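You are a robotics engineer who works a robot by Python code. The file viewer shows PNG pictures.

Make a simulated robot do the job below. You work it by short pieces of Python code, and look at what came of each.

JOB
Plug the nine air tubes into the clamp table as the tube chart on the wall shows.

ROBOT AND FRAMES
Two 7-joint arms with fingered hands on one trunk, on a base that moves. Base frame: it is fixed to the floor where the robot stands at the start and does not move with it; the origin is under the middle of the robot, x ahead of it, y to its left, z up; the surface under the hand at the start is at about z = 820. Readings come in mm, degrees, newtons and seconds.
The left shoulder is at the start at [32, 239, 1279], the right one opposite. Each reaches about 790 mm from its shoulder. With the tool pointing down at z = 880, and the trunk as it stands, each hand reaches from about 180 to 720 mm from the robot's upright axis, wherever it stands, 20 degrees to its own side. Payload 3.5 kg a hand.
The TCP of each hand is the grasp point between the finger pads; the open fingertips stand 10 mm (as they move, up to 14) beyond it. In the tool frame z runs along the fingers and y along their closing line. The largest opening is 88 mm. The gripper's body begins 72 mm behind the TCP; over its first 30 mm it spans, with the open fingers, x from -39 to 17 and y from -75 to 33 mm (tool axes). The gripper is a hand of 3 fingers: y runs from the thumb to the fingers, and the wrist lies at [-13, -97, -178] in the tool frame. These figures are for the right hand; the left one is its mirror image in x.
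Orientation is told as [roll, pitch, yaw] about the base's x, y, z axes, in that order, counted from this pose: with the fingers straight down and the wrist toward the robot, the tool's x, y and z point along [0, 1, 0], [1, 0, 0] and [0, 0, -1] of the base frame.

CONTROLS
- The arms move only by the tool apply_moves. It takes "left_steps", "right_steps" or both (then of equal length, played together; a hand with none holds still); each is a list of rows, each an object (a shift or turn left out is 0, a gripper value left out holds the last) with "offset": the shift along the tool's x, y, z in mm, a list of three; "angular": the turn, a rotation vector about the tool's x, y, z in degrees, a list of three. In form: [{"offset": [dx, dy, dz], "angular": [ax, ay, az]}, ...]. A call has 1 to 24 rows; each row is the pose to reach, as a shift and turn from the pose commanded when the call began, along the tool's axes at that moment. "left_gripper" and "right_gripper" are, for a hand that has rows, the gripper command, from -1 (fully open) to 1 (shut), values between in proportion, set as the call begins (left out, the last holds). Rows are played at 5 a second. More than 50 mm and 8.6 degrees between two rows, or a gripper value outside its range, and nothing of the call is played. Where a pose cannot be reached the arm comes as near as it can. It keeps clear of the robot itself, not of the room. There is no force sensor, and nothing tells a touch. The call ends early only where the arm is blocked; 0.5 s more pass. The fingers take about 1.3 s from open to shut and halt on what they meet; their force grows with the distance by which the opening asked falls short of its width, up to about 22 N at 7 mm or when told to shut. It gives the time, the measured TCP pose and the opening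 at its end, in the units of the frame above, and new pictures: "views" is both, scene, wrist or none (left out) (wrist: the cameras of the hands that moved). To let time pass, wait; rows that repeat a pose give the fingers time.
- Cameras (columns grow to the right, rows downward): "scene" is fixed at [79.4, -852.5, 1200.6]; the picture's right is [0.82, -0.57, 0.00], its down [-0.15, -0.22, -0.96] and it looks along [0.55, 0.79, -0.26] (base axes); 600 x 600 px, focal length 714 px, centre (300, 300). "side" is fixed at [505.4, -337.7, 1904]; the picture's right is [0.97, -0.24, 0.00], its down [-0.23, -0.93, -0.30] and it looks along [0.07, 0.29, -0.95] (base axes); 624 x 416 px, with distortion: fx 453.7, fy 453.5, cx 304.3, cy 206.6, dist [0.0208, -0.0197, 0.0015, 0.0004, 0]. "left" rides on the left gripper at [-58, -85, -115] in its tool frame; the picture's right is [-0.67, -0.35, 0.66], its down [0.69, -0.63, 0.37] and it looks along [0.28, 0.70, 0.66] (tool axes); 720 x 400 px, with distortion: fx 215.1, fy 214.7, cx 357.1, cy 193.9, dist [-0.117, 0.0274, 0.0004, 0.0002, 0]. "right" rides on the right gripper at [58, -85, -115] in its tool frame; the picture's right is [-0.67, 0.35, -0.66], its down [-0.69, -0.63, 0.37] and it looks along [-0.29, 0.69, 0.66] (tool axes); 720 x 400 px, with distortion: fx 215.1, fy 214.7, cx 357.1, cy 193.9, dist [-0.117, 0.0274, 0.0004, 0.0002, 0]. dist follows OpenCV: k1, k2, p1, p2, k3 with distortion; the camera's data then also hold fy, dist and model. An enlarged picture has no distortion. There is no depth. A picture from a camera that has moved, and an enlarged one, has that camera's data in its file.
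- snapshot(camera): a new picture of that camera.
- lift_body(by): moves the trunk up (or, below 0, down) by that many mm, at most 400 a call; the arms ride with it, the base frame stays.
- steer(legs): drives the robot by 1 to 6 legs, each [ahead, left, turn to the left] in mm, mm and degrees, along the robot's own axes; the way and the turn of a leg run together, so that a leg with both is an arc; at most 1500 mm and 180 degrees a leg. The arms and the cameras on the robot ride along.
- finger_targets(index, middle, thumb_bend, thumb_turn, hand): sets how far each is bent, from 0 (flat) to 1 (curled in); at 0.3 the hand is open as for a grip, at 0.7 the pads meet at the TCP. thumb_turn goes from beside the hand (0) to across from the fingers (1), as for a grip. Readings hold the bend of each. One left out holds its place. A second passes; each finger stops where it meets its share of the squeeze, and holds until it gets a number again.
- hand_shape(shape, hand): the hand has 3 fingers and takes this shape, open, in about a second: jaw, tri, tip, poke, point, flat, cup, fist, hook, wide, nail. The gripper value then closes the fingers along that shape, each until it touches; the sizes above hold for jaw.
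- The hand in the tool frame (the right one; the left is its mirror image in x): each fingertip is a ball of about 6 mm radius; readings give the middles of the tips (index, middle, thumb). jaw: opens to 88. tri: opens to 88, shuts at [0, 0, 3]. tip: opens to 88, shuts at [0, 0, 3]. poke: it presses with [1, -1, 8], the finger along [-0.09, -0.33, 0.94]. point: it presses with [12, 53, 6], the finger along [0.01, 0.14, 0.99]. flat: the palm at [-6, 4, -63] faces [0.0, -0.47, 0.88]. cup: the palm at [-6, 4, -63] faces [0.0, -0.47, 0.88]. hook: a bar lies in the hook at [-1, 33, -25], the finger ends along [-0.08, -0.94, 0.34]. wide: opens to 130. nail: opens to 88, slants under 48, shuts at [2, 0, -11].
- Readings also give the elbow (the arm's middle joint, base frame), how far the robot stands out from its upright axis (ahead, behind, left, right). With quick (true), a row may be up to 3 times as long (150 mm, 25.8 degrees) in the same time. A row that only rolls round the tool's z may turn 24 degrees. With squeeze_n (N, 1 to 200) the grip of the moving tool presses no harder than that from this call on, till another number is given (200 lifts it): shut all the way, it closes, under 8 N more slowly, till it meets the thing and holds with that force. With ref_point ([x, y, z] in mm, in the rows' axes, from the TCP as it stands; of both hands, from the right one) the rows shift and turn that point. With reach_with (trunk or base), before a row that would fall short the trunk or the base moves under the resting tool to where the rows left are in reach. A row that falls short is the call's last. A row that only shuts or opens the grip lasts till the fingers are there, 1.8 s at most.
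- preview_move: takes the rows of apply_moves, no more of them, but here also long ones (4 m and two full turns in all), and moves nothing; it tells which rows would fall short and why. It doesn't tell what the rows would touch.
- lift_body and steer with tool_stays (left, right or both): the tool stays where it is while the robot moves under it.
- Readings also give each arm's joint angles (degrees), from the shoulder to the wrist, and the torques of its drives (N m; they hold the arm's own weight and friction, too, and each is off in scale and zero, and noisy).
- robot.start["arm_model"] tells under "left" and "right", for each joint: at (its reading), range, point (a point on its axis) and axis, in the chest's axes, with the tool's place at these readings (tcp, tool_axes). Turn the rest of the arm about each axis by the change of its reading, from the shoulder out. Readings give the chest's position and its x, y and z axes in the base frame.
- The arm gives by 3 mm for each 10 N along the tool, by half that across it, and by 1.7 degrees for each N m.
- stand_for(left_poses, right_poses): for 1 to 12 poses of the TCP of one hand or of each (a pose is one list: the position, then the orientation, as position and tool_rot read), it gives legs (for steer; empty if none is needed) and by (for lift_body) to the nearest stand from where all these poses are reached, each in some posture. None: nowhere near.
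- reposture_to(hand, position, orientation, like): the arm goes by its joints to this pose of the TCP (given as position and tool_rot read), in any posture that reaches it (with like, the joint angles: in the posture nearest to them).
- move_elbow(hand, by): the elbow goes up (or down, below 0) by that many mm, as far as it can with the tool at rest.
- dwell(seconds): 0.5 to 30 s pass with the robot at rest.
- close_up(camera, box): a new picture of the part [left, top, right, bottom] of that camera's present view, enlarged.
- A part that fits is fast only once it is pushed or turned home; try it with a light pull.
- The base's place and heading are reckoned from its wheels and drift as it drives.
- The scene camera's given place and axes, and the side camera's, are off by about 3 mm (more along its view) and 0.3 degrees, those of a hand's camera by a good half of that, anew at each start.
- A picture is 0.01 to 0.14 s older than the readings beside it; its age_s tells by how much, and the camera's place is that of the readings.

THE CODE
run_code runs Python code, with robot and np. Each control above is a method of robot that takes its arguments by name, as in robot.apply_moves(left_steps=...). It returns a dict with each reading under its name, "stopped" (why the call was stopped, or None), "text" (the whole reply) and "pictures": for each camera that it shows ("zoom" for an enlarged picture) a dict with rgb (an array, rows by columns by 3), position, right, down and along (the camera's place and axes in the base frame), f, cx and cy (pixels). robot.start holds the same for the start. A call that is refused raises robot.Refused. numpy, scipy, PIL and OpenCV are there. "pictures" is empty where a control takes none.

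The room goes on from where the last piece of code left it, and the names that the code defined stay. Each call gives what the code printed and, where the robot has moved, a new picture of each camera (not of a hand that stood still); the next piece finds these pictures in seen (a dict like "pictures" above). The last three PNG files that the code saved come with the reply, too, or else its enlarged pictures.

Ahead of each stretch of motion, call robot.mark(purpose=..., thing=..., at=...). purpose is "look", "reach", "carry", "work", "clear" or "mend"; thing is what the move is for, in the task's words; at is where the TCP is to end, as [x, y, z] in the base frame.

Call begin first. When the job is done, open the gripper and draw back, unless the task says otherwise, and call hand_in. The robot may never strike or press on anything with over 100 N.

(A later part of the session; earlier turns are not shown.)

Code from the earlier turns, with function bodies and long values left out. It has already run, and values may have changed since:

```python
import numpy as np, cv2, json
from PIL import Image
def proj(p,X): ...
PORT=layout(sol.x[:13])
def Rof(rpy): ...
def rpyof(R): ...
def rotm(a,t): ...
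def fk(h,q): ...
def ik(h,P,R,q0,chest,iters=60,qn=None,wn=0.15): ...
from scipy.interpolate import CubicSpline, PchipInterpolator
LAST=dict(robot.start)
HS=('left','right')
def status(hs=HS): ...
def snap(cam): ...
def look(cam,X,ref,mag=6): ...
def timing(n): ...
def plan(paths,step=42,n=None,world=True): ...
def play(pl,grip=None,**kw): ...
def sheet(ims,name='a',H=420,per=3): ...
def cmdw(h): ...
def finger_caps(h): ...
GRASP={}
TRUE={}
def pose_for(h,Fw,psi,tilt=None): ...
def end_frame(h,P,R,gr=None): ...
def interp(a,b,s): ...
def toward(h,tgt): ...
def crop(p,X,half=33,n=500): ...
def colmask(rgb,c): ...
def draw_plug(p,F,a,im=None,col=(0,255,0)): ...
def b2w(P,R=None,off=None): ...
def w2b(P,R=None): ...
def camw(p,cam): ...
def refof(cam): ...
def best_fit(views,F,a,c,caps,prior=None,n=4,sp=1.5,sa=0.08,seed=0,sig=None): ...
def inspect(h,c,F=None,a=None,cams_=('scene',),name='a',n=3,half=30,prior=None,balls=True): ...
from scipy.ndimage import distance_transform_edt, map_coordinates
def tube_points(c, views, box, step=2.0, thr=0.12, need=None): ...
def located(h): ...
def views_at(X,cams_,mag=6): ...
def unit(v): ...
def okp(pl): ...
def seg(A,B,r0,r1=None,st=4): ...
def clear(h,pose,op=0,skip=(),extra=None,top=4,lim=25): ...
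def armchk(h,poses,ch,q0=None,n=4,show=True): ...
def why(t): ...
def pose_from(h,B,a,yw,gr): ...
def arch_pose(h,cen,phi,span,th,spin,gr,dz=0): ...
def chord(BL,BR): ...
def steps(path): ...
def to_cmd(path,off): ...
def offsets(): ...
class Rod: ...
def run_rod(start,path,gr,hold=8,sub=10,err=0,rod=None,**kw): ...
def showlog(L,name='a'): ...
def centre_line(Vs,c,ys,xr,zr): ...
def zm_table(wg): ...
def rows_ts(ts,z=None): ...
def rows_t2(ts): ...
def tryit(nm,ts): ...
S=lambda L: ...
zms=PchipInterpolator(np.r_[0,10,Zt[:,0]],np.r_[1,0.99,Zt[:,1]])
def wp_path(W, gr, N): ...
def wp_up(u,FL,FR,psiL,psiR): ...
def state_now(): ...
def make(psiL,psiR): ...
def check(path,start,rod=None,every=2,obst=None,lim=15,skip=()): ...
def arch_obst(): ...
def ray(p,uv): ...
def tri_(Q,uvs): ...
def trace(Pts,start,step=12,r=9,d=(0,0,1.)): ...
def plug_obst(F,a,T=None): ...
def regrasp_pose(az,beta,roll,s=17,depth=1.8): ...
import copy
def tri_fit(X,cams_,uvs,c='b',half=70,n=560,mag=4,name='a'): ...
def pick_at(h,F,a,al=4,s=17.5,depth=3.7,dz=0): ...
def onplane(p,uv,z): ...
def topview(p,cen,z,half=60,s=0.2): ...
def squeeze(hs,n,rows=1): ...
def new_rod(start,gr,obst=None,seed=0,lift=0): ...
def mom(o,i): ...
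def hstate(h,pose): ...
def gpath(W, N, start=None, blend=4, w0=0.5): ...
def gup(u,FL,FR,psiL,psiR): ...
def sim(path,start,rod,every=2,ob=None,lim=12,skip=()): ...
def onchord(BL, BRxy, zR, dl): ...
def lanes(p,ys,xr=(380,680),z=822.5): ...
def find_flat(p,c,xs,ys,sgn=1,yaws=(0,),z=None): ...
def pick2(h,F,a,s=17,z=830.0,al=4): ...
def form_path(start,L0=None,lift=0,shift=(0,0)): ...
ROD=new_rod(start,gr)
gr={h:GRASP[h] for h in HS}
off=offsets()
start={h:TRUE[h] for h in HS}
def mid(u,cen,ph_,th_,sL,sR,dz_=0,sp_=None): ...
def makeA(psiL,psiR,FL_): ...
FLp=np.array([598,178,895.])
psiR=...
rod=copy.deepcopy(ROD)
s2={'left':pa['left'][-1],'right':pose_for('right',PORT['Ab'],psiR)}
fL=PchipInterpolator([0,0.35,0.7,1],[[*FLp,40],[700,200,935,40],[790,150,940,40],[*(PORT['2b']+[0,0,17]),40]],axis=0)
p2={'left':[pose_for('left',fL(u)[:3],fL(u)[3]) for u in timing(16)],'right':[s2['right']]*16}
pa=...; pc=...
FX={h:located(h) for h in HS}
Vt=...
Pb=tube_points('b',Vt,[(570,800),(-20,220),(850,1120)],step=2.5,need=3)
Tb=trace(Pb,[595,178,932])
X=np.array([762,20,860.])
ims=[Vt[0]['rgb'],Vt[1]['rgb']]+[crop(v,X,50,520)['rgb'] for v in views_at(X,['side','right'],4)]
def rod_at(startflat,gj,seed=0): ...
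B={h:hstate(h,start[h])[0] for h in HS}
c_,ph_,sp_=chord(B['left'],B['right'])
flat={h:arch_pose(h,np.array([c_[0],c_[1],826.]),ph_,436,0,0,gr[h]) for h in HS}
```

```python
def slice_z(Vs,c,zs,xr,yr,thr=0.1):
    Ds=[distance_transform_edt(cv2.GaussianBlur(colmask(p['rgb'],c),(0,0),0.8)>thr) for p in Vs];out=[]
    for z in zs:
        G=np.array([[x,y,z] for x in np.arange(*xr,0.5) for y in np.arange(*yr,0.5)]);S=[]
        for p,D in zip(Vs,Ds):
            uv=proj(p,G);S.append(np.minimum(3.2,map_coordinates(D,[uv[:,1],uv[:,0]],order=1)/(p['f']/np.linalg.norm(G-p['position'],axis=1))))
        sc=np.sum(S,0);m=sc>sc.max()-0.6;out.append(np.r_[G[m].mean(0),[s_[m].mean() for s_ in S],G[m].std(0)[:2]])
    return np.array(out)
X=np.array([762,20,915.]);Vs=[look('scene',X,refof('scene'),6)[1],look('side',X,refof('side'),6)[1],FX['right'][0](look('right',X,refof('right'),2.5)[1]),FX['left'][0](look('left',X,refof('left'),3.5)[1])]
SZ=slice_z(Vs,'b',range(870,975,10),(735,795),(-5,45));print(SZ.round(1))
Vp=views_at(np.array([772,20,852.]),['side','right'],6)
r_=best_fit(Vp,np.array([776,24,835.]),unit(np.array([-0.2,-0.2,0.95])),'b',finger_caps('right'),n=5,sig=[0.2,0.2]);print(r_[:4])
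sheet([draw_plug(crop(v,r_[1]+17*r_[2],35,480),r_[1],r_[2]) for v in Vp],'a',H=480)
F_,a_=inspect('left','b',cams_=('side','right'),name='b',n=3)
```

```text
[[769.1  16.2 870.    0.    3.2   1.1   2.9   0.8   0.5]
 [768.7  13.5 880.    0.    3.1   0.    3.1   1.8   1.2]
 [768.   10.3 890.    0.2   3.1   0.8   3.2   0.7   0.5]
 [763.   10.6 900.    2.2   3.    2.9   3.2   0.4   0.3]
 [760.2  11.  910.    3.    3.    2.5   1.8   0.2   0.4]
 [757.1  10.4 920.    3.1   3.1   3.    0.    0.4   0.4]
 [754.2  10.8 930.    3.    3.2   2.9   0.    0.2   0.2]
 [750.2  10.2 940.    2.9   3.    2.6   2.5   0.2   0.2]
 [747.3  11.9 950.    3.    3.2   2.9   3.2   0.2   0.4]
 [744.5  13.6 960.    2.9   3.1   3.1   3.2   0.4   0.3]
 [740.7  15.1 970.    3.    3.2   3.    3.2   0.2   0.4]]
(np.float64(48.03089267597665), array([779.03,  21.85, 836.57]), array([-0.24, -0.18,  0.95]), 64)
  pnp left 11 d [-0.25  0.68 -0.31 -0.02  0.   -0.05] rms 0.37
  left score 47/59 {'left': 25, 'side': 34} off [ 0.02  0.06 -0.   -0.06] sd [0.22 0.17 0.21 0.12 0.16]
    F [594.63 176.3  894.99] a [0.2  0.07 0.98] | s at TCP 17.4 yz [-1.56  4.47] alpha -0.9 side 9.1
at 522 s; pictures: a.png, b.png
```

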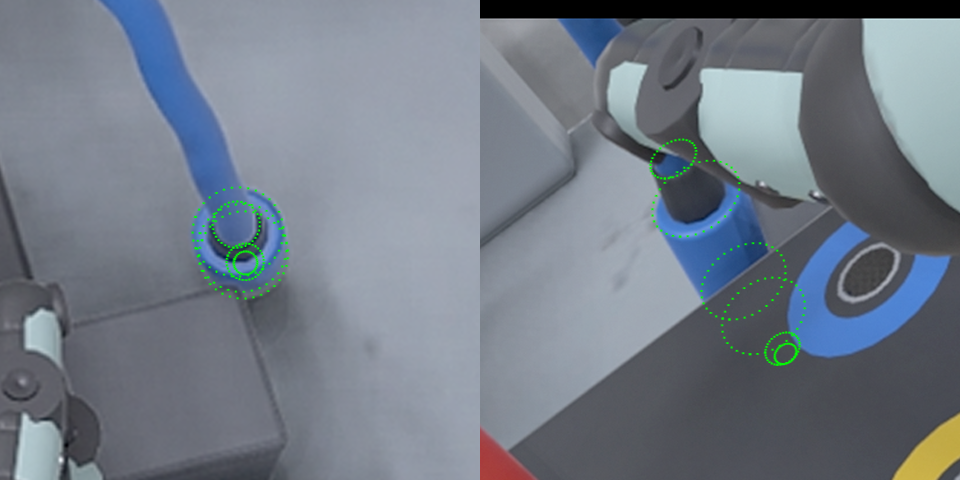

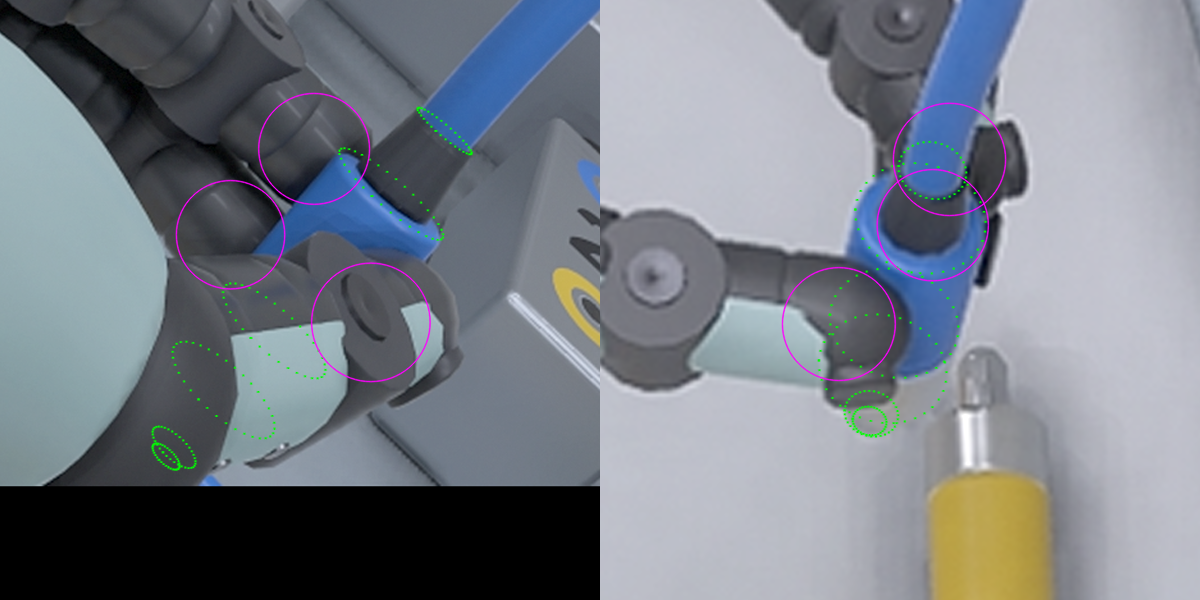

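```python
TP=np.array([766.3,11.8,887.]);TT=unit(np.array([-0.25,-0.14,0.96]))
EX={'blue':np.vstack([seg(r_[1],r_[1]+21*r_[2],6.4,6.4,2)]+[seg(a_,b_,3,3,3) for a_,b_ in zip([r_[1]+26*r_[2],[768,13,880]]+list(SZ[2:-1,:3]),[[768,13,880]]+list(SZ[2:,:3]))])}
def hand_dir(az,beta,roll):
    z=np.array([np.cos(np.radians(az))*np.cos(np.radians(beta)),np.sin(np.radians(az))*np.cos(np.radians(beta)),-np.sin(np.radians(beta))])
    x=unit(np.array([0,0,1.])-z*z[2]);x=rotm(z,np.radians(-roll))@x;return np.stack([x,np.cross(z,x),z],1)
for az,beta,roll in ((48,9,0),(48,12,3),(55,10,3),(42,10,2)):
    R=hand_dir(az,beta,roll);P=TP-R@[0,-0.5,1.2];at=R.T@TT
    way=[(P-22*R[:,2]+[0,0,3],R),(P-10*R[:,2],R),(P,R)];pl=plan({'right':[toward('right',w) for w in way]},step=18)
    print(az,beta,roll,'al %.0f side %.0f'%(np.degrees(np.arcsin(-at[2])),np.degrees(np.arcsin(at[1]))),why(okp(pl)[1]),[clear('right',b2w(*q),op=5,extra=EX,top=1) for q in pl['right'][1::2]],clear('right',(P,R),op=5,extra=EX,top=4))
```

```text
48 9 0 al 25 side -5 ok [[(9.8, 'palm', 'valve')], [(-2.7, 'flange', 'valve')]] [(-7.1, 'flange', 'valve'), (3.4, 'index', 'blue'), (3.5, 'palm', 'valve'), (7.9, 'middle', 'valve')]
48 12 3 al 28 side -3 ok [[(13.2, 'palm', 'valve')], [(-1.5, 'flange', 'valve')]] [(-5.8, 'flange', 'valve'), (3.3, 'index', 'blue'), (6.9, 'palm', 'valve'), (12.0, 'thumb', 'plug IN')]
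55 10 3 al 25 side -4 ok [[(10.3, 'palm', 'valve')], [(-9.2, 'flange', 'valve')]] [(-10.2, 'flange', 'valve'), (3.3, 'index', 'blue'), (3.3, 'palm', 'valve'), (8.1, 'wrist', 'valve')]
42 10 2 al 26 side -2 ok [[(11.7, 'palm', 'valve')], [(3.9, 'palm', 'valve')]] [(-1.5, 'flange', 'valve'), (3.2, 'index', 'blue'), (4.0, 'palm', 'valve'), (6.9, 'thumb', 'plug IN')]
at 522 s; pictures: scene, side
```

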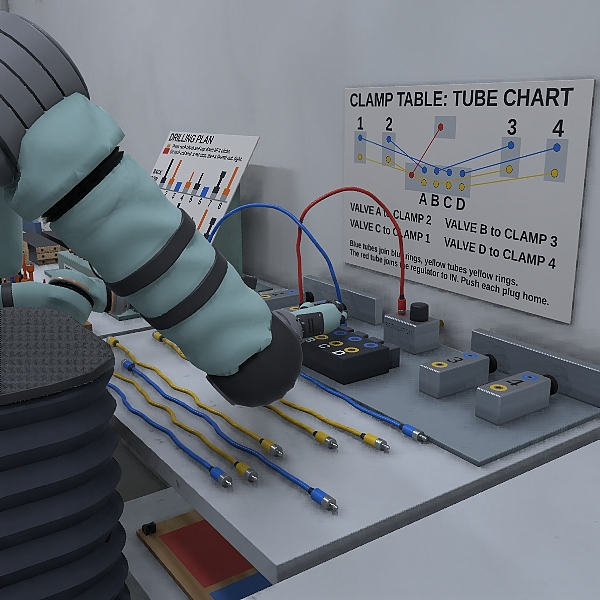

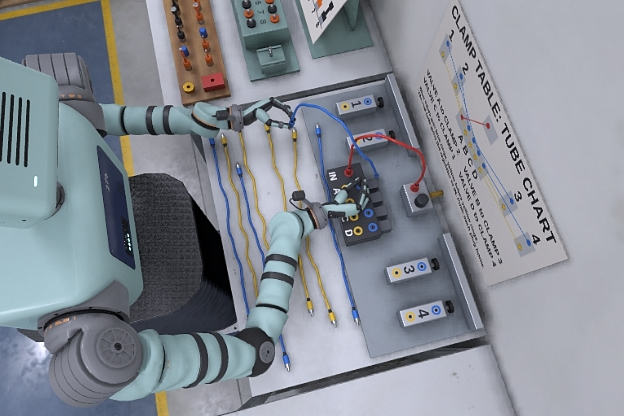

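```python
TP=np.array([763.3,10.6,899.]);TT=unit(np.array([-0.3,-0.04,0.95]))
R=hand_dir(46,11,4);P=TP-R@[0,-0.5,1.0];TG=(P,R);at=R.T@TT;print('al %.0f side %.0f'%(np.degrees(np.arcsin(-at[2])),np.degrees(np.arcsin(at[1]))))
way=[(P-22*R[:,2]+[0,0,1],R),(P-10*R[:,2],R),(P,R)];pl=plan({'right':[toward('right',w) for w in way]},n=7);ok,t=okp(pl)
print(why(t),[clear('right',b2w(*q),op=5,extra=EX,top=1) for q in pl['right']])
if ok:
    robot.mark(purpose='mend',thing='pinch the blue tube above its slipped plug',at=[float(v) for v in pl['right'][-1][0]])
    play(pl,grip={'right':0.52},squeeze_n=8)
    FX['right']=located('right');P,R=TRUE['right'];print(FX['right'][1],P-TG[0],LAST['right_fingertips'])
    X=TP+[0,0,15];Vs=[look('scene',X,refof('scene'),6)[1],look('side',X,refof('side'),6)[1],FX['right'][0](look('right',X,refof('right'),4)[1])]
    SZ2=slice_z(Vs,'b',range(900,945,10),(735,795),(-5,45));print(SZ2.round(1));print([(R.T@(s_[:3]-P)).round(1) for s_ in SZ2])
    sheet([crop(v,TP,40,500)['rgb'] for v in Vs],'a',H=500)
```

```text
al 25 side -7
ok [[(13.6, 'palm', 'valve')], [(16.7, 'index', 'blue')], [(15.1, 'index', 'blue')], [(14.7, 'index', 'blue')], [(8.2, 'index', 'blue')], [(4.7, 'middle', 'blue')], [(2.9, 'middle', 'blue')]]
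11 [-1.22 -0.42  0.12] [[5.8, 16.6, 3.5], [-9.4, 15.9, 2.5], [-0.2, -17.3, 3.0]]
[[762.6  10.9 900.    0.    3.    2.9   0.5   0.3]
 [759.7  10.4 910.    0.    3.    2.8   0.5   0.4]
 [756.8  10.5 920.    3.    3.2   2.9   0.2   0.4]
 [753.8  10.8 930.    2.9   3.2   2.9   0.2   0.2]
 [750.1  11.2 940.    2.9   3.1   2.9   0.4   0.2]]
[array([ 1. , -0.5,  1.7]), array([10.5, -1.7, -2.6]), array([20. , -3.3, -6.5]), array([ 29.6,  -5. , -10.3]), array([ 39.1,  -7.3, -14.5])]
at 525 s; pictures: scene, right, side, a.png
```

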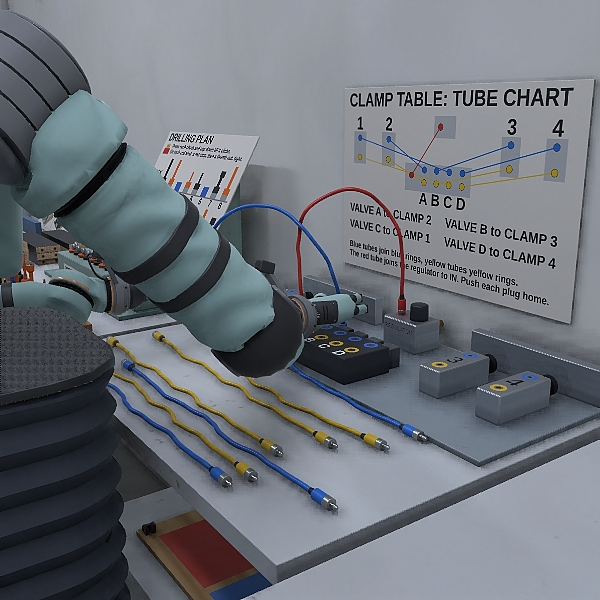

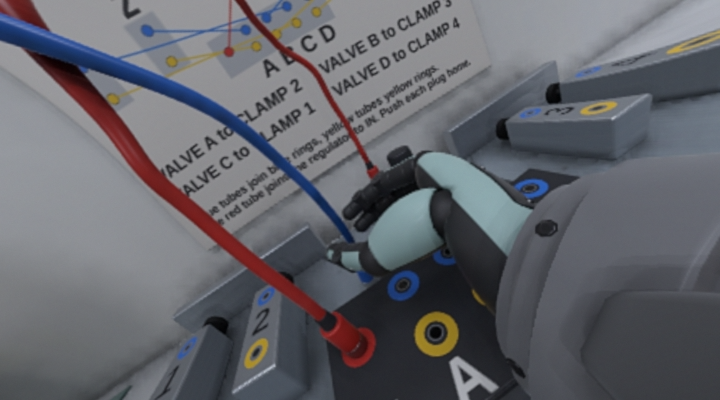

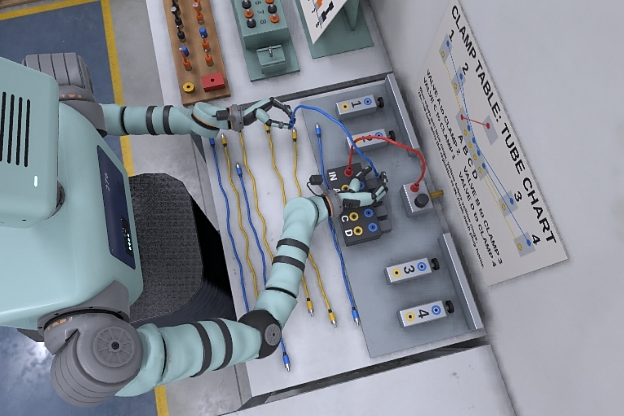

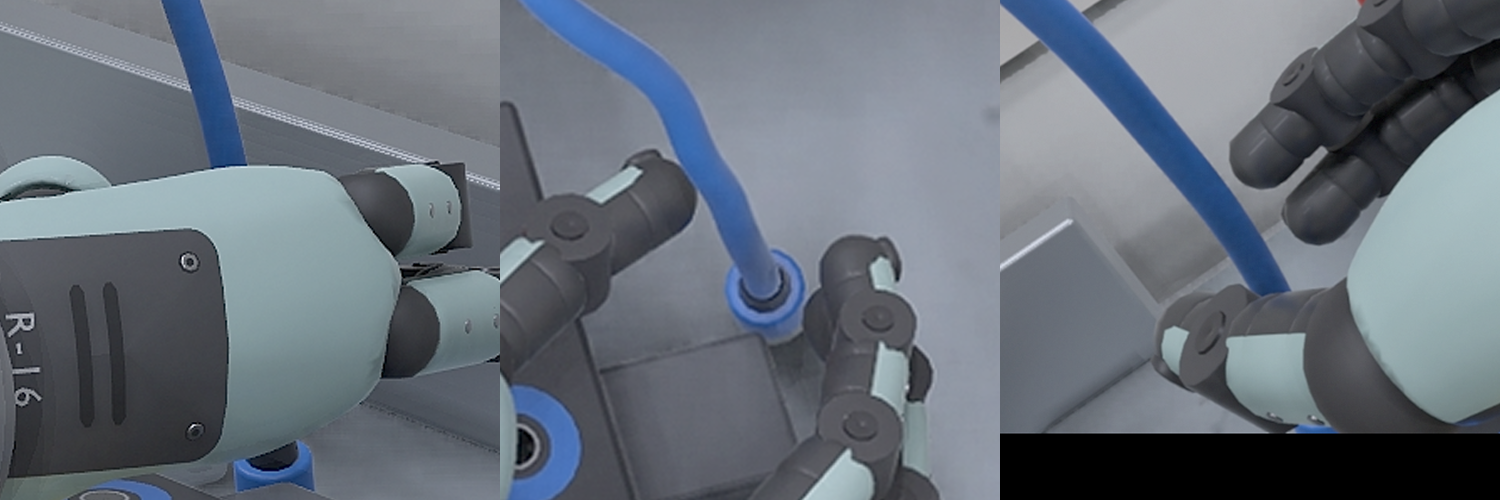

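```python
Pc,Rc=cmdw('right');play({'right':[w2b(Pc+2.5*Rc[:,2],Rc)]*2});squeeze(['right'],6);squeeze(['right'],12,2)
FX['right']=located('right');P,R=TRUE['right']
X=TP+[0,0,15];Vs=[look('scene',X,refof('scene'),6)[1],look('side',X,refof('side'),6)[1],FX['right'][0](look('right',X,refof('right'),4)[1])]
SZ2=slice_z(Vs,'b',range(910,955,10),(735,795),(-5,45));print([(R.T@(s_[:3]-P)).round(1) for s_ in SZ2])
sheet([crop(v,TP,40,500)['rgb'] for v in Vs],'a',H=500)
```

```text
squeeze 6 right open 0.0 tips [[6.3, 6.2, 4.0], [-9.5, 6.2, 6.0], [0.4, -10.4, 3.8]] pos [763.3, 10.3, 900.9] [('right_bend', [0.67, 0.68, 0.7, 1.0])] time_s: 526.4
 squeeze 12 right open 0.0 tips [[7.9, 4.0, 4.3], [-9.5, 6.2, 4.8], [1.2, -8.1, 4.3]] pos [763.0, 10.6, 900.3] [('right_bend', [0.69, 0.68, 0.7, 1.0])] time_s: 527.5
[array([11.5, -2. , -1. ]), array([21.1, -4. , -4.9]), array([30.7, -6.5, -8.8]), array([ 40.2,  -9.1, -13.3]), array([ 49.8, -12. , -17.1])]
at 528 s; pictures: scene, right, side, a.png
```

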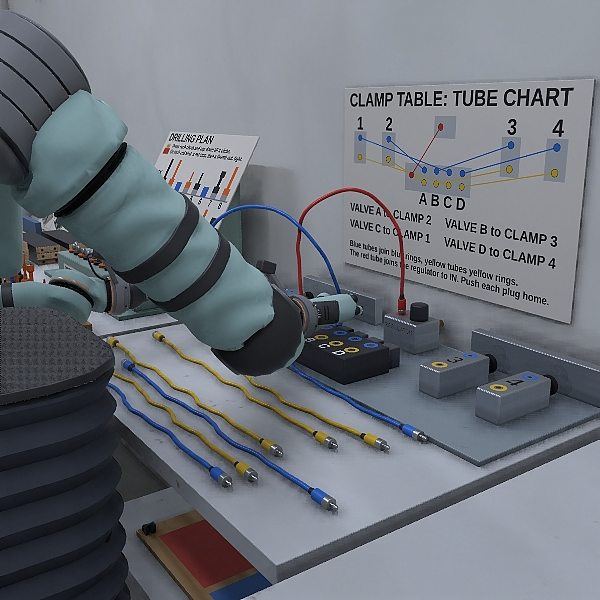

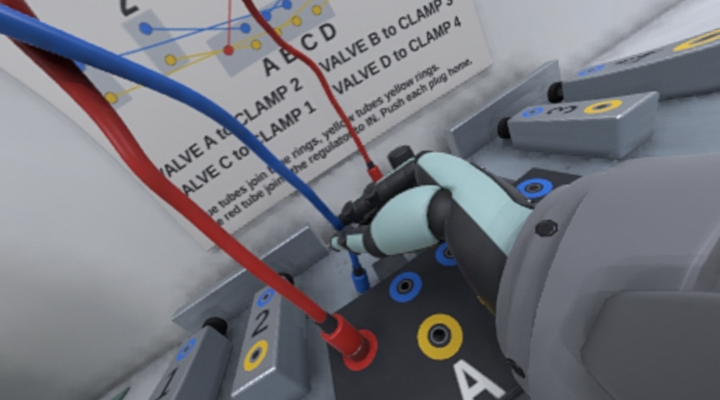

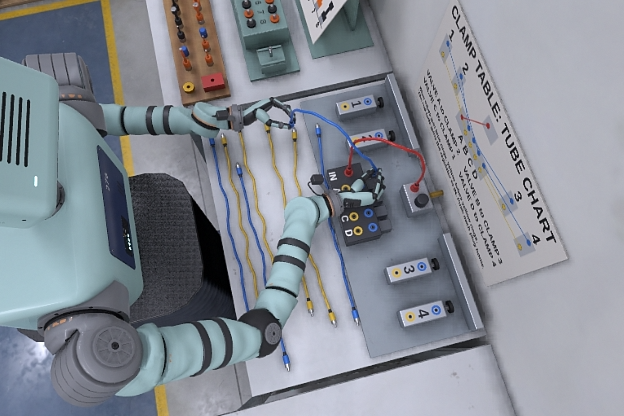

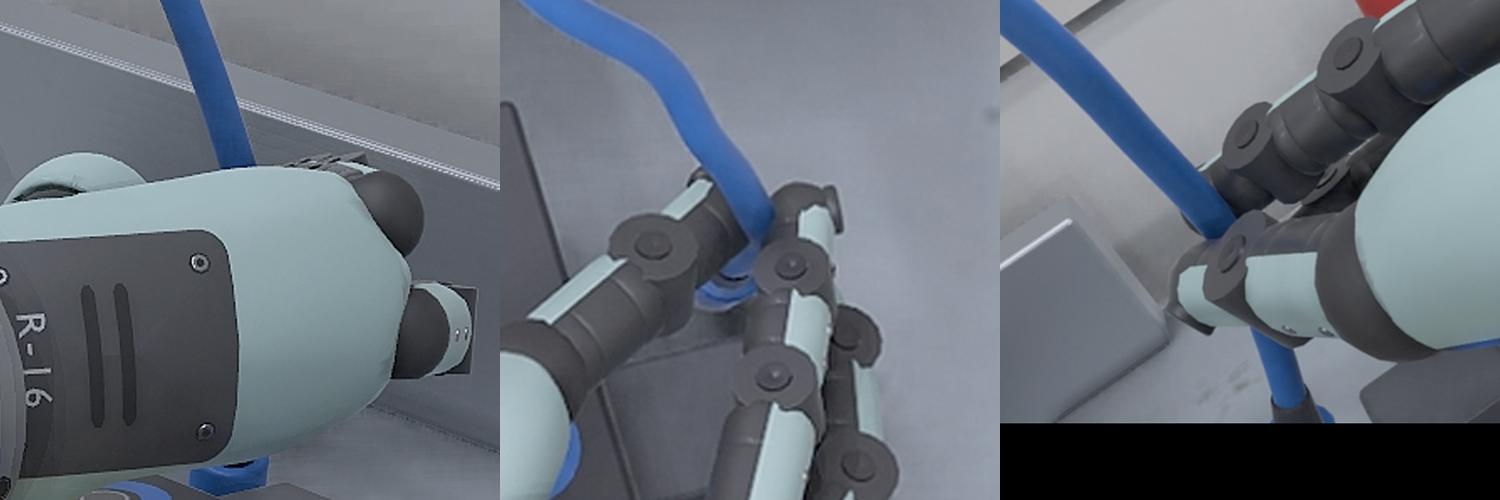

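```python
atR=unit(np.array([0.9,-0.19,-0.38]));gr={'left':GRASP['left'],'right':(np.array([8,-1.3,0.5])-34*atR,atR)}
TRUE['left']=TRUE['left'];off=offsets();start={h:TRUE[h] for h in HS}
def spins(poses):
    B={h:hstate(h,poses[h]) for h in HS};c_,ph_,sp_=chord(B['left'][0],B['right'][0]);out=[]
    nrm=np.array([np.cos(np.radians(ph_)),np.sin(np.radians(ph_)),0])
    for h in HS:
        sg=1 if h=='left' else -1;a=B[h][1];y=poses[h][1][:,1];y=unit(y-a*(y@a));n_=unit(nrm-a*(nrm@a));out.append(sg*np.degrees(np.arctan2(np.cross(n_,y)@a,n_@y)))
    return out,ph_,sp_
(sL,sR),ph_,sp_=spins(start);print(sL,sR,ph_,sp_)
BL0,aL0=hstate('left',start['left']);BR0,aR0=hstate('right',start['right']);print(BL0,aL0,BR0,aR0)
LL=397.;D=sL-sR
def row(u,BL,BRxy,zR,th_,sl,dl=None):
    span=LL*float(zms(th_)) if dl is None else LL-dl;BL=np.array(BL,float);d=unit(np.array([*BRxy,0])-BL*[1,1,0]);BR=BL+d*np.sqrt(span**2-(BL[2]-zR)**2);BR[2]=zR
    return [u,*BL,*BR,th_,th_,sl,sl-D]
Wb=[[0,*BL0,*BR0,80,78,sL,sR],[0.12,*(BL0+[0,0,28]),*(BR0+[-4,-3,56]),80,78,sL,sR],
    row(0.32,[588,160,945],(690,-60),962,74,-8),row(0.52,[572,130,895],(585,-190),915,56,-24),
    row(0.66,[567,116,862],(560,-230),878,40,-30),row(0.78,[567,120,848],(560,-260),866,31,-30,13),row(0.88,[567,122,842],(560,-260),862,22,-30,5),row(1,[567,122,834],(560,-260),860,0,-30,4)]
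pa=gpath(Wb,34,start,blend=9);print(steps(pa));pc=to_cmd(pa,off);print(okp(pc)[1])
for i in range(1,34,3): 
    P,R=pa['right'][i];B,a=hstate('right',pa['right'][i]);print(i,pa['left'][i][0].round(0),P.round(0),'tip',(B-82*a).round(0),np.round(np.subtract(*spins({h:pa[h][i] for h in HS})[0])),clear('left',pa['left'][i],top=1,lim=14),clear('right',pa['right'][i],top=1,lim=18))
print(clear('left',pa['left'][-1]),clear('right',pa['right'][-1],op=8),rpyof(pa['left'][-1][1]),rpyof(pa['right'][-1][1]))
```

```text
1.642835275132558 89.92616361954593 44.39755270363969 232.81406919345793
[601.34 178.84 928.23] [0.2  0.07 0.98] [764.23  12.49 906.33] [-0.32  0.03  0.95]
{'left': (np.float64(9.9), np.float64(7.4)), 'right': (np.float64(28.3), np.float64(5.9))}
every row is in reach
1 [596. 182. 927.] [763.   9. 928.] tip [787.   8. 857.] -88.0 [] [(17.1, 'thumb', 'tube red')]
4 [597. 183. 940.] [758.   5. 955.] tip [777.   0. 883.] -88.0 [] []
7 [592. 178. 937.] [730. -25. 955.] tip [745. -35. 883.] -88.0 [] []
10 [586. 169. 930.] [690. -68. 955.] tip [701. -85. 883.] -88.0 [] []
13 [581. 157. 912.] [ 637. -119.  941.] tip [ 646. -145.  871.] -88.0 [] []
16 [575. 144. 887.] [ 586. -173.  914.] tip [ 592. -211.  850.] -88.0 [] []
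19 [572. 134. 866.] [ 563. -214.  889.] tip [ 566. -264.  833.] -88.0 [] []
22 [571. 131. 850.] [ 557. -247.  871.] tip [ 559. -305.  824.] -88.0 [(12.8, 'middle', 'table')] []
25 [571. 136. 842.] [ 557. -270.  864.] tip [ 559. -334.  824.] -88.0 [(4.5, 'middle', 'table')] []
28 [571. 138. 839.] [ 557. -277.  861.] tip [ 558. -345.  830.] -88.0 [(1.2, 'middle', 'table')] []
31 [571. 139. 837.] [ 557. -277.  861.] tip [ 558. -351.  848.] -88.0 [(0.3, 'middle', 'table')] []
[(1.0, 'middle', 'table'), (2.3, 'index', 'table'), (14.1, 'thumb', 'table')] [(11.5, 'wrist', 'table'), (11.6, 'camera', 'table'), (15.7, 'thumb', 'table')] [ -6.13  29.58 -11.58] [ -5.72 -56.62 -21.35]
at 528 s; pictures: scene, side
```

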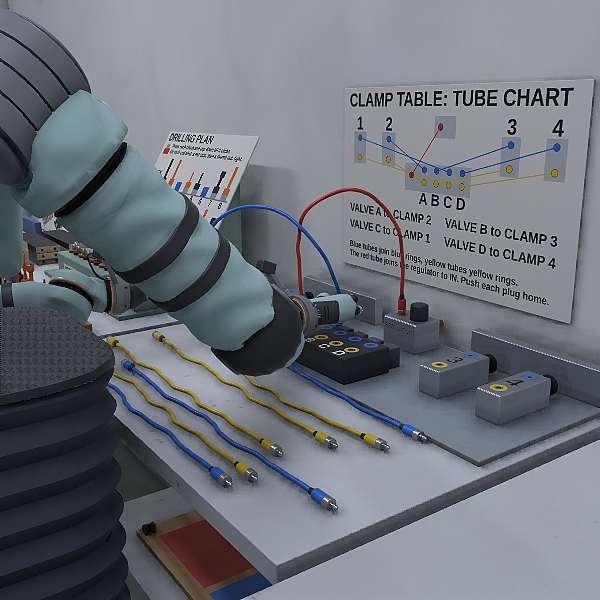

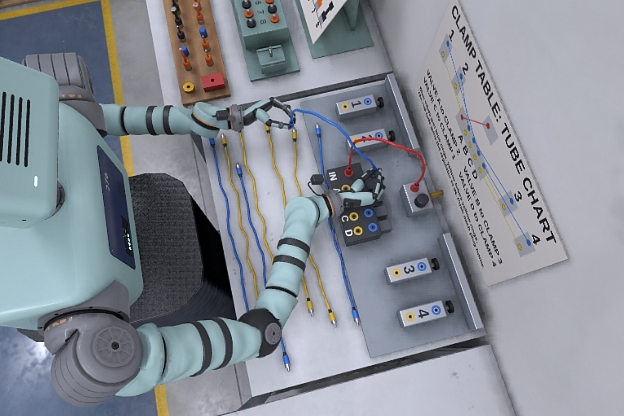

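```python
Wb=[[0,*BL0,*BR0,80,78,sL,sR],[0.12,*(BL0+[0,0,28]),*(BR0+[-4,-3,58]),80,78,sL,sR],
    row(0.32,[588,160,947],(690,-60),966,74,-8),row(0.52,[572,130,900],(585,-190),922,56,-24),
    row(0.66,[567,116,868],(560,-230),886,40,-30),row(0.78,[567,120,855],(560,-260),876,31,-30,13),row(0.88,[567,122,849],(560,-260),872,22,-30,5),row(1,[567,122,842],(560,-260),870,2,-30,4)]
pa=gpath(Wb,33,start,blend=9);print(steps(pa));pc=to_cmd(pa,off);ok,t=okp(pc);print(t)
if ok:
    robot.mark(purpose='mend',thing='take the blue tube back to the table for fresh grips',at=[float(v) for v in pc['right'][-1][0]])
    play({h:pc[h][:15] for h in HS});status()
```

```text
{'left': (np.float64(10.2), np.float64(7.6)), 'right': (np.float64(29.1), np.float64(5.4))}
every row is in reach
t 532.0 stopped None base [159.8, -41.2, -0.0] chest [156.7, -42.1, 1209.4]
  left [577.5, 150.4, 903.8] [-65.5, 0.4, -14.0] open 7.4 q [23.9, 67.9, -48.2, 100.0, -34.7, 32.1, 145.4] elbow [295.0, 462.0, 1089.2] cmd [577.59 149.   904.93] [-65.34   0.39 -14.13]
  right [609.1, -145.3, 934.5] [57.5, -14.9, -61.1] open 0.0 q [34.4, 32.7, -68.9, 120.9, 97.5, 127.7, -81.3] elbow [365.5, -403.3, 984.1] cmd [ 607.69 -145.02  932.92] [ 57.48 -14.57 -61.06]
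at 532 s; pictures: scene, right, left, side
```

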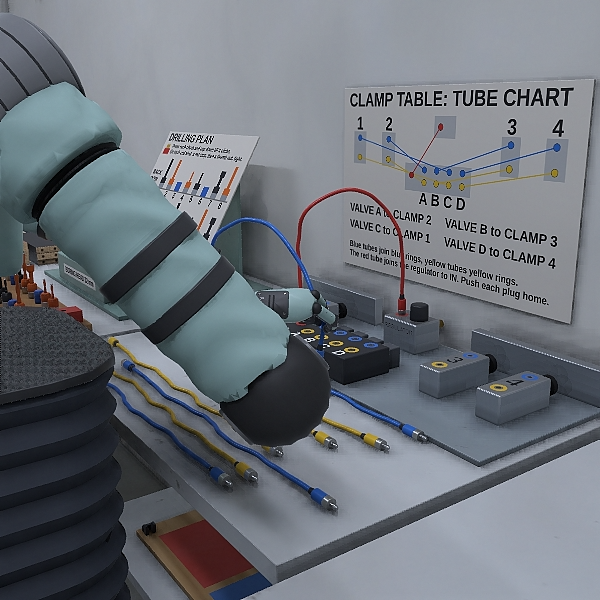

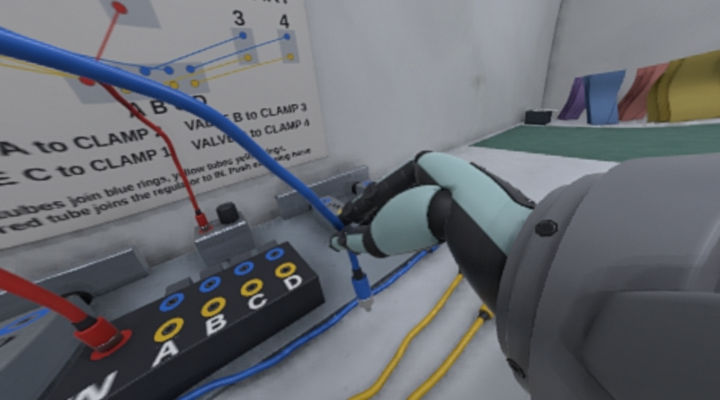

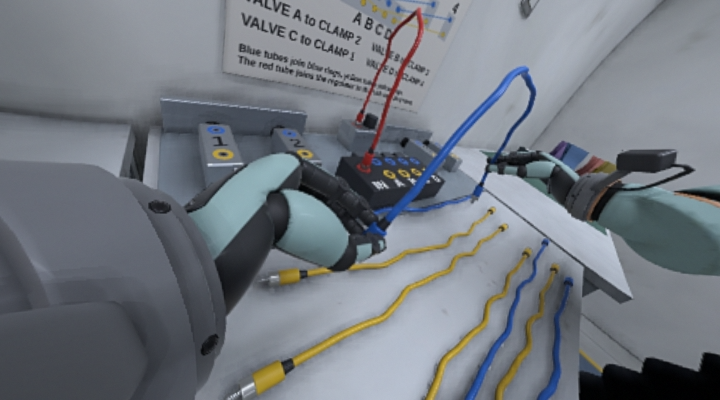

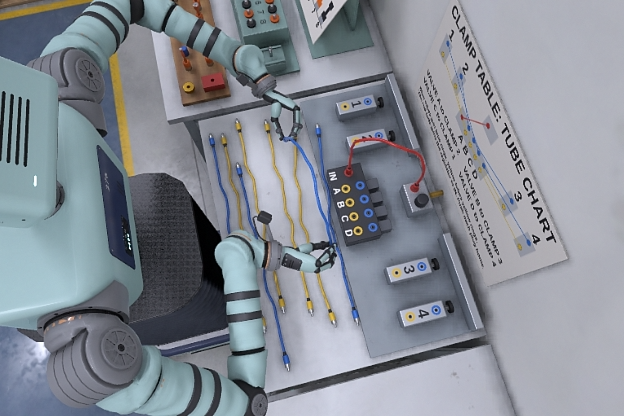

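```python
rest={h:pc[h][15:] for h in HS};ok,t=okp(rest);print(t)
ch=(np.array(LAST['chest position']),np.array(LAST['chest axes']).T)
armchk('right',rest['right'][2::5],ch)
if ok: play(rest);status()
```

```text
left hand would fall short: row 17, 18 (row 17: joint 3, 7 at its end (1 is at the shoulder); short by 2.0 mm and 7.0 degrees; another posture of the arm reaches the last pose; with reach_with the robot looks for a place from which the rows are in reach)
    r [ 572. -194.  908.] [ 50. -22. -59.] q [ -0.  19. -43. 123.  95.  89. -91.] err 0 mg 21 elbow [ 191. -363.  916.] rel [  34. -321. -293.] S-W 329
    r [ 556. -253.  877.] [ 36. -34. -52.] q [ -7.  25. -39. 122.  93.  82. -95.] err 0 mg 22 elbow [ 158. -396.  929.] rel [   1. -353. -280.] S-W 335
    r [ 556. -275.  870.] [ 25. -44. -45.] q [  -9.   25.  -37.  119.   87.   78. -100.] err 0 mg 25 elbow [ 147. -394.  930.] rel [  -9. -352. -279.] S-W 349
    r [ 556. -276.  871.] [ -3. -56. -24.] q [ -11.   18.  -34.  113.   73.   71. -109.] err 0 mg 31 elbow [ 132. -360.  922.] rel [ -24. -318. -288.] S-W 373
at 532 s; pictures: scene, side
```

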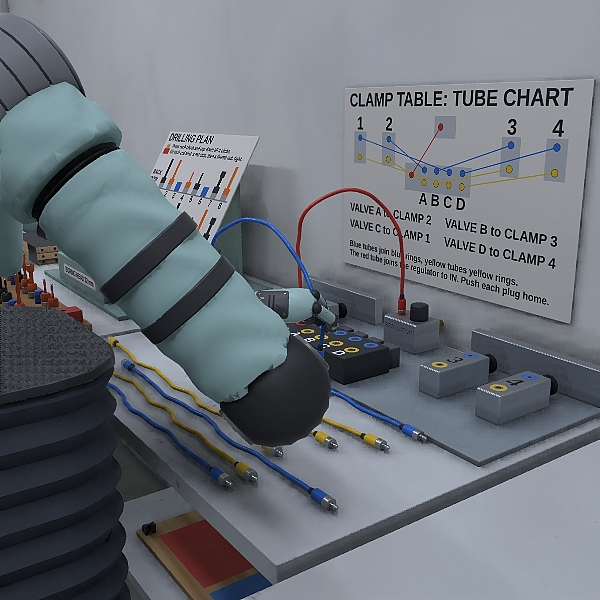

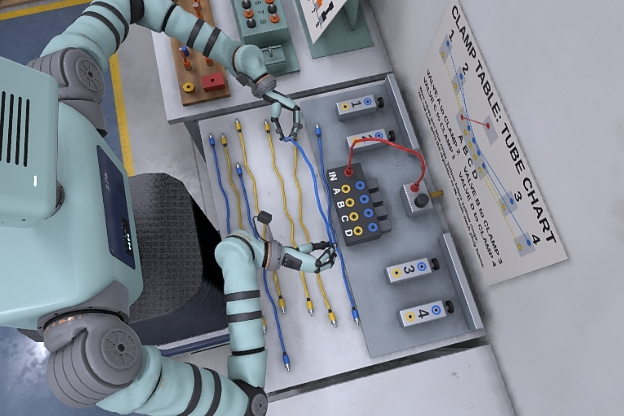

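```python
def lpose(B,th_,spin,ph_=-1.2,g=None):
    g=g or gr['left'];a=np.array([np.sin(np.radians(ph_))*np.cos(np.radians(th_)),-np.cos(np.radians(ph_))*np.cos(np.radians(th_)),np.sin(np.radians(th_))])
    return pose_from('left',np.array(B,float),a,rotm(a,np.radians(spin))@[np.cos(np.radians(ph_)),np.sin(np.radians(ph_)),0],g)
for n in (15,14,13):
    a1={h:rest[h][:n] for h in HS};Bn,an=hstate('left',pa['left'][15+n-1]);thn=np.degrees(np.arcsin(an[2]))
    a2=[lpose(Bn+(np.array([567,124,827.2])-Bn)*u**1.5,thn*(1-u),-30*(1-u)) for u in timing(8)]
    c2=to_cmd({'left':a2},off)['left'];print(n,round(thn),why(okp({'left':a1['left']+c2})[1]))
print(a2[-1][0],rpyof(a2[-1][1]),clear('left',a2[-1]))
```

```text
15 15 ok
14 20 ok
13 24 ok
[568.9  140.4  831.67] [ -0.89   0.   -10.34] [(0.0, 'middle', 'table'), (0.2, 'index', 'table'), (1.2, 'thumb', 'table')]
at 532 s; pictures: scene, side
```

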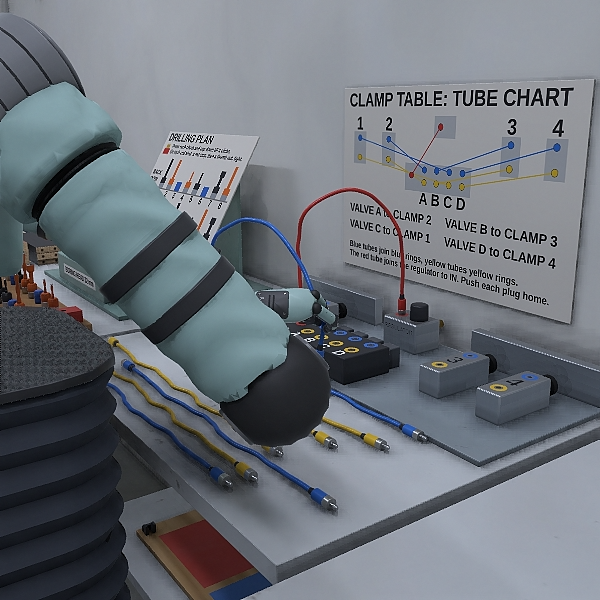

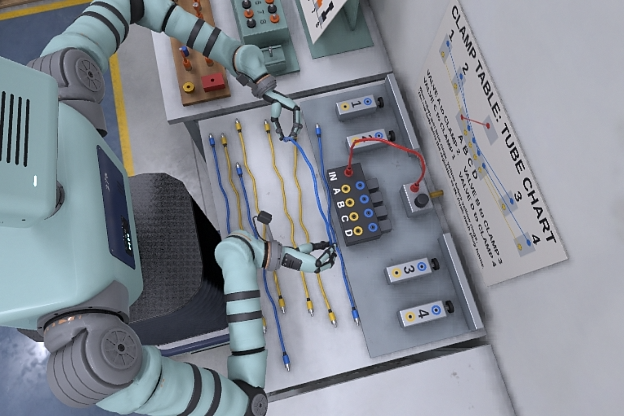

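```python
n=15;play({h:rest[h][:n] for h in HS});print(LAST['left_opening'])
Bn,an=hstate('left',pa['left'][15+n-1]);thn=np.degrees(np.arcsin(an[2]))
a2=[lpose(Bn+(np.array([567,124,827.2])-Bn)*u**1.5,thn*(1-u),-30*(1-u)) for u in timing(8)]
c2=to_cmd({'left':a2},off)['left']
Pc,Rc=cmdw('right');back=[w2b(Pc-d*Rc[:,2]+[0,0,d*0.1],Rc) for d in (0,1,5,11,18,24,29,32)]
pl={'left':c2,'right':back};ok,t=okp(pl);print(t)
if ok: play(pl,grip={'right':0.45});status()
```

```text
0.2
every row is in reach
t 539.2 stopped None base [159.7, -41.2, -0.0] chest [156.7, -42.3, 1208.8]
  left [567.1, 140.1, 833.7] [-1.2, -0.1, -10.3] open 0.2 q [88.9, 55.1, -126.7, 122.3, 25.4, -59.9, 138.0] elbow [469.7, 360.1, 1234.2] cmd [568.72 139.23 832.56] [ -1.02   0.01 -10.42]
  right [532.1, -269.1, 894.6] [16.2, -49.0, -38.5] open 25.4 q [16.2, 45.2, -70.0, 125.6, 72.5, 128.9, -120.2] elbow [270.5, -472.2, 981.4] cmd [ 531.83 -268.7   893.42] [ 16.22 -49.12 -38.54]
at 539 s; pictures: scene, right, left, side
```

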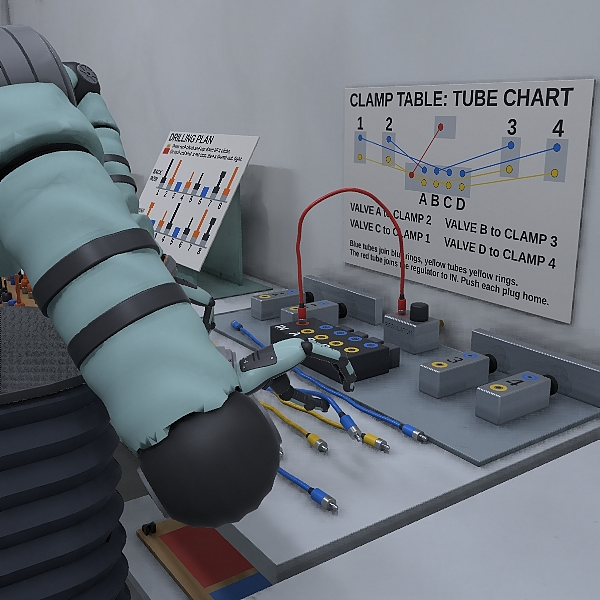

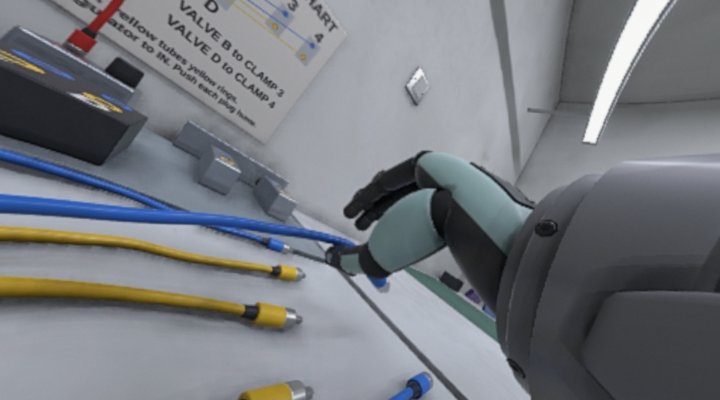

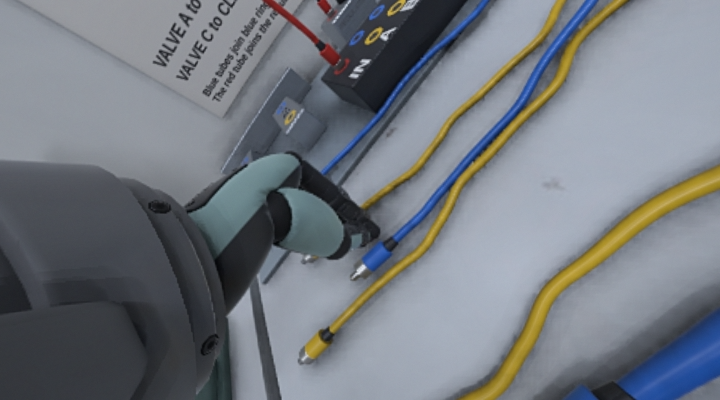

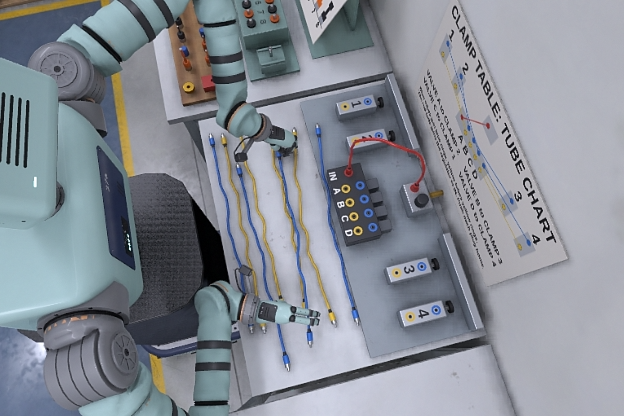

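```python
FX={h:located(h) for h in HS};print([(FX[h][1],TRUE[h][0]) for h in HS])
Vs=views_at(np.array([550,140,826.]),['left','side'],4)
sc_,FL,aL=find_flat(Vs,'b',(548,552),(150,156,162,168),sgn=-1);print(sc_,FL,aL)
Image.fromarray(np.hstack([draw_plug(crop(v,FL+15*aL,40,500),FL,aL) for v in Vs])).save('a.png')
lanes(Vs[1],range(190,60,-15),(520,640))
wr=[(np.array([556,-272,884.]),interp(TRUE['right'],(TRUE['right'][0],Rof([-4,0,0])),0.25)[1]),(np.array([566,-290,872.]),interp(TRUE['right'],(TRUE['right'][0],Rof([-4,0,0])),0.7)[1]),(np.array([563,-318,864.]),Rof([-4,0,0]))]
pl=plan({'right':[toward('right',w) for w in wr]},step=45);print(len(pl['right']),okp(pl)[1]);print([clear('right',b2w(*q),op=7,top=1,lim=20) for q in pl['right']])
```

```text
[(5, array([569.4, 139.9, 833.5])), (0, array([ 532.54, -269.59,  894.1 ]))]
35.78439205038696 [556.88 162.98 825.9 ] [-0.11 -0.99 -0.  ]
190 610y
175 
160 541y
145 540y 554b 598y
130 537y 554b 596y
115 536y 552b 592y
100 539y 552b 587y
85 543y 552b 582y
70 545y 552b 581y
9 right hand would fall short: row 9 (row 9: joint 5, 7 at its end (1 is at the shoulder); short by 6.0 mm and 3.0 degrees; another posture of the arm reaches the last pose; with reach_with the robot looks for a place from which the rows are in reach)
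[[], [], [], [], [], [], [], [], []]
at 539 s; pictures: scene, side, a.png
```

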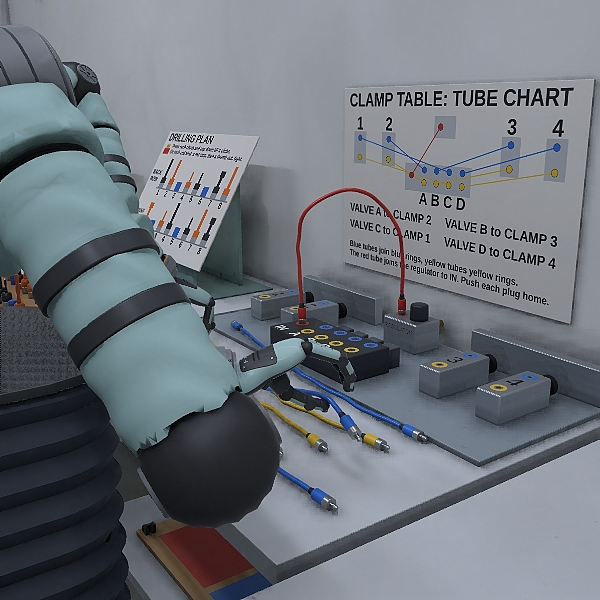

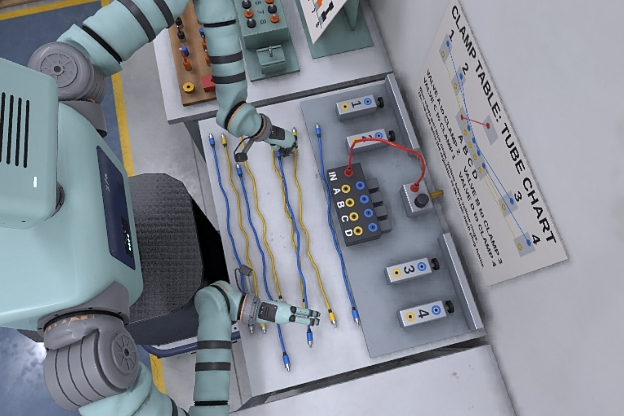

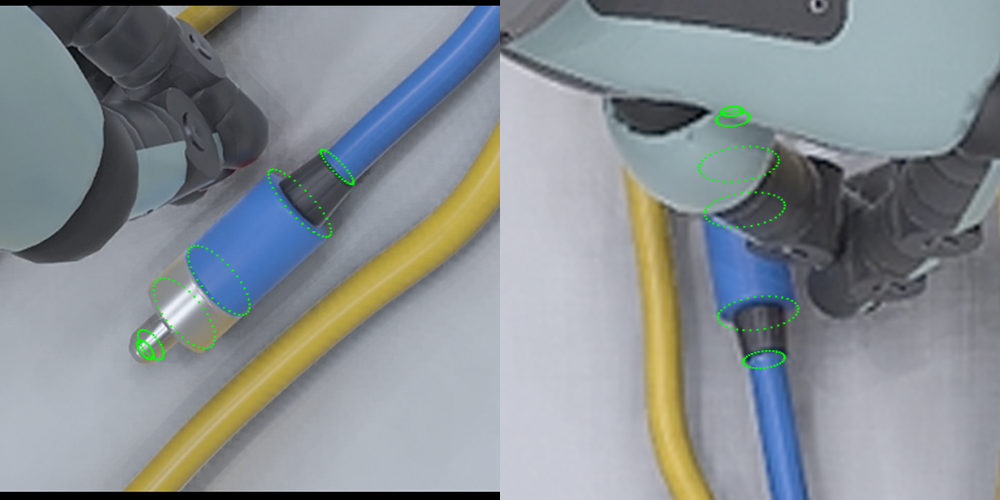

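```python
def chest(): return (np.array(LAST['chest position']),np.array(LAST['chest axes']).T)
def qpose(h,q):
    ch=chest();p,r,_,_=fk(h,np.array(q,float));return ch[1]@p+ch[0],ch[1]@r
def sweep(h,q0,q1,n=10):
    for u in np.linspace(0,1,n+1):
        P,R=qpose(h,np.array(q0)+(np.array(q1)-np.array(q0))*u);print('  ',P.round(0),R[:,2].round(1),clear(h,(P,R),op=7,top=2,lim=40))
wr2=[wr[0],(np.array([566,-285,874.]),interp(TRUE['right'],(TRUE['right'][0],Rof([-4,0,0])),0.6)[1]),(np.array([556,-300,935.]),interp(TRUE['right'],(TRUE['right'][0],Rof([-4,0,0])),0.65)[1])]
pl=plan({'right':[toward('right',w) for w in wr2]},step=30);print(len(pl['right']),okp(pl)[1])
qa=armchk('right',pl['right'][2::3]+pl['right'][-1:],chest())
qb,err,pts,mg=ik('right',np.array([563,-318,925.]),Rof([-4,0,0]),np.array([75,74,-107,118,38,-58,113.]),chest(),iters=40);print(qb.round(0),err)
sweep('right',qa,qb)
```

```text
11 every row is in reach
    r [ 553. -270.  885.] [  7. -40. -27.] q [  -1.   36.  -44.  127.   99.   91. -121.] err 0 mg 17 elbow [ 191. -443.  950.] rel [  34. -400. -259.] S-W 313
    r [ 563. -277.  876.] [  1. -28. -16.] q [  19.   54.  -58.  131.  121.  103. -120.] err 0 mg 13 elbow [ 284. -507. 1023.] rel [ 128. -465. -186.] S-W 297
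    r [ 561. -293.  904.] [ -2. -19. -10.] q [  36.   69.  -68.  138.  144.  101. -114.] err 0 mg 6 elbow [ 331. -540. 1112.] rel [ 174. -497.  -96.] S-W 266
    r [ 555. -299.  934.] [ -2. -18. -10.] q [  43.   75.  -71.  143.  150.  102. -112.] err 0 mg 1 elbow [ 336. -548. 1149.] rel [ 180. -506.  -60.] S-W 243
[ 48.  81. -65. 134.  55. -79. 100.] 2.2641405323809588e-13
   [ 555. -299.  934.] [ 0.3 -0.1 -0.9] []
   [ 593. -248.  986.] [ 0.5  0.2 -0.8] []
   [ 595. -195. 1034.] [ 0.6  0.5 -0.6] []
   [ 570. -148. 1063.] [ 0.4  0.7 -0.5] []
   [ 529. -117. 1066.] [ 0.2  0.8 -0.5] []
   [ 490. -107. 1045.] [-0.   0.8 -0.6] []
   [ 465. -118. 1007.] [-0.2  0.7 -0.7] []
   [ 461. -149.  964.] [-0.3  0.5 -0.8] []
   [ 479. -197.  929.] [-0.3  0.3 -0.9] []
   [ 516. -256.  913.] [-0.2  0.1 -1. ] []
   [ 563. -318.  925.] [-0.  -0.1 -1. ] []
at 539 s; pictures: scene, side
```

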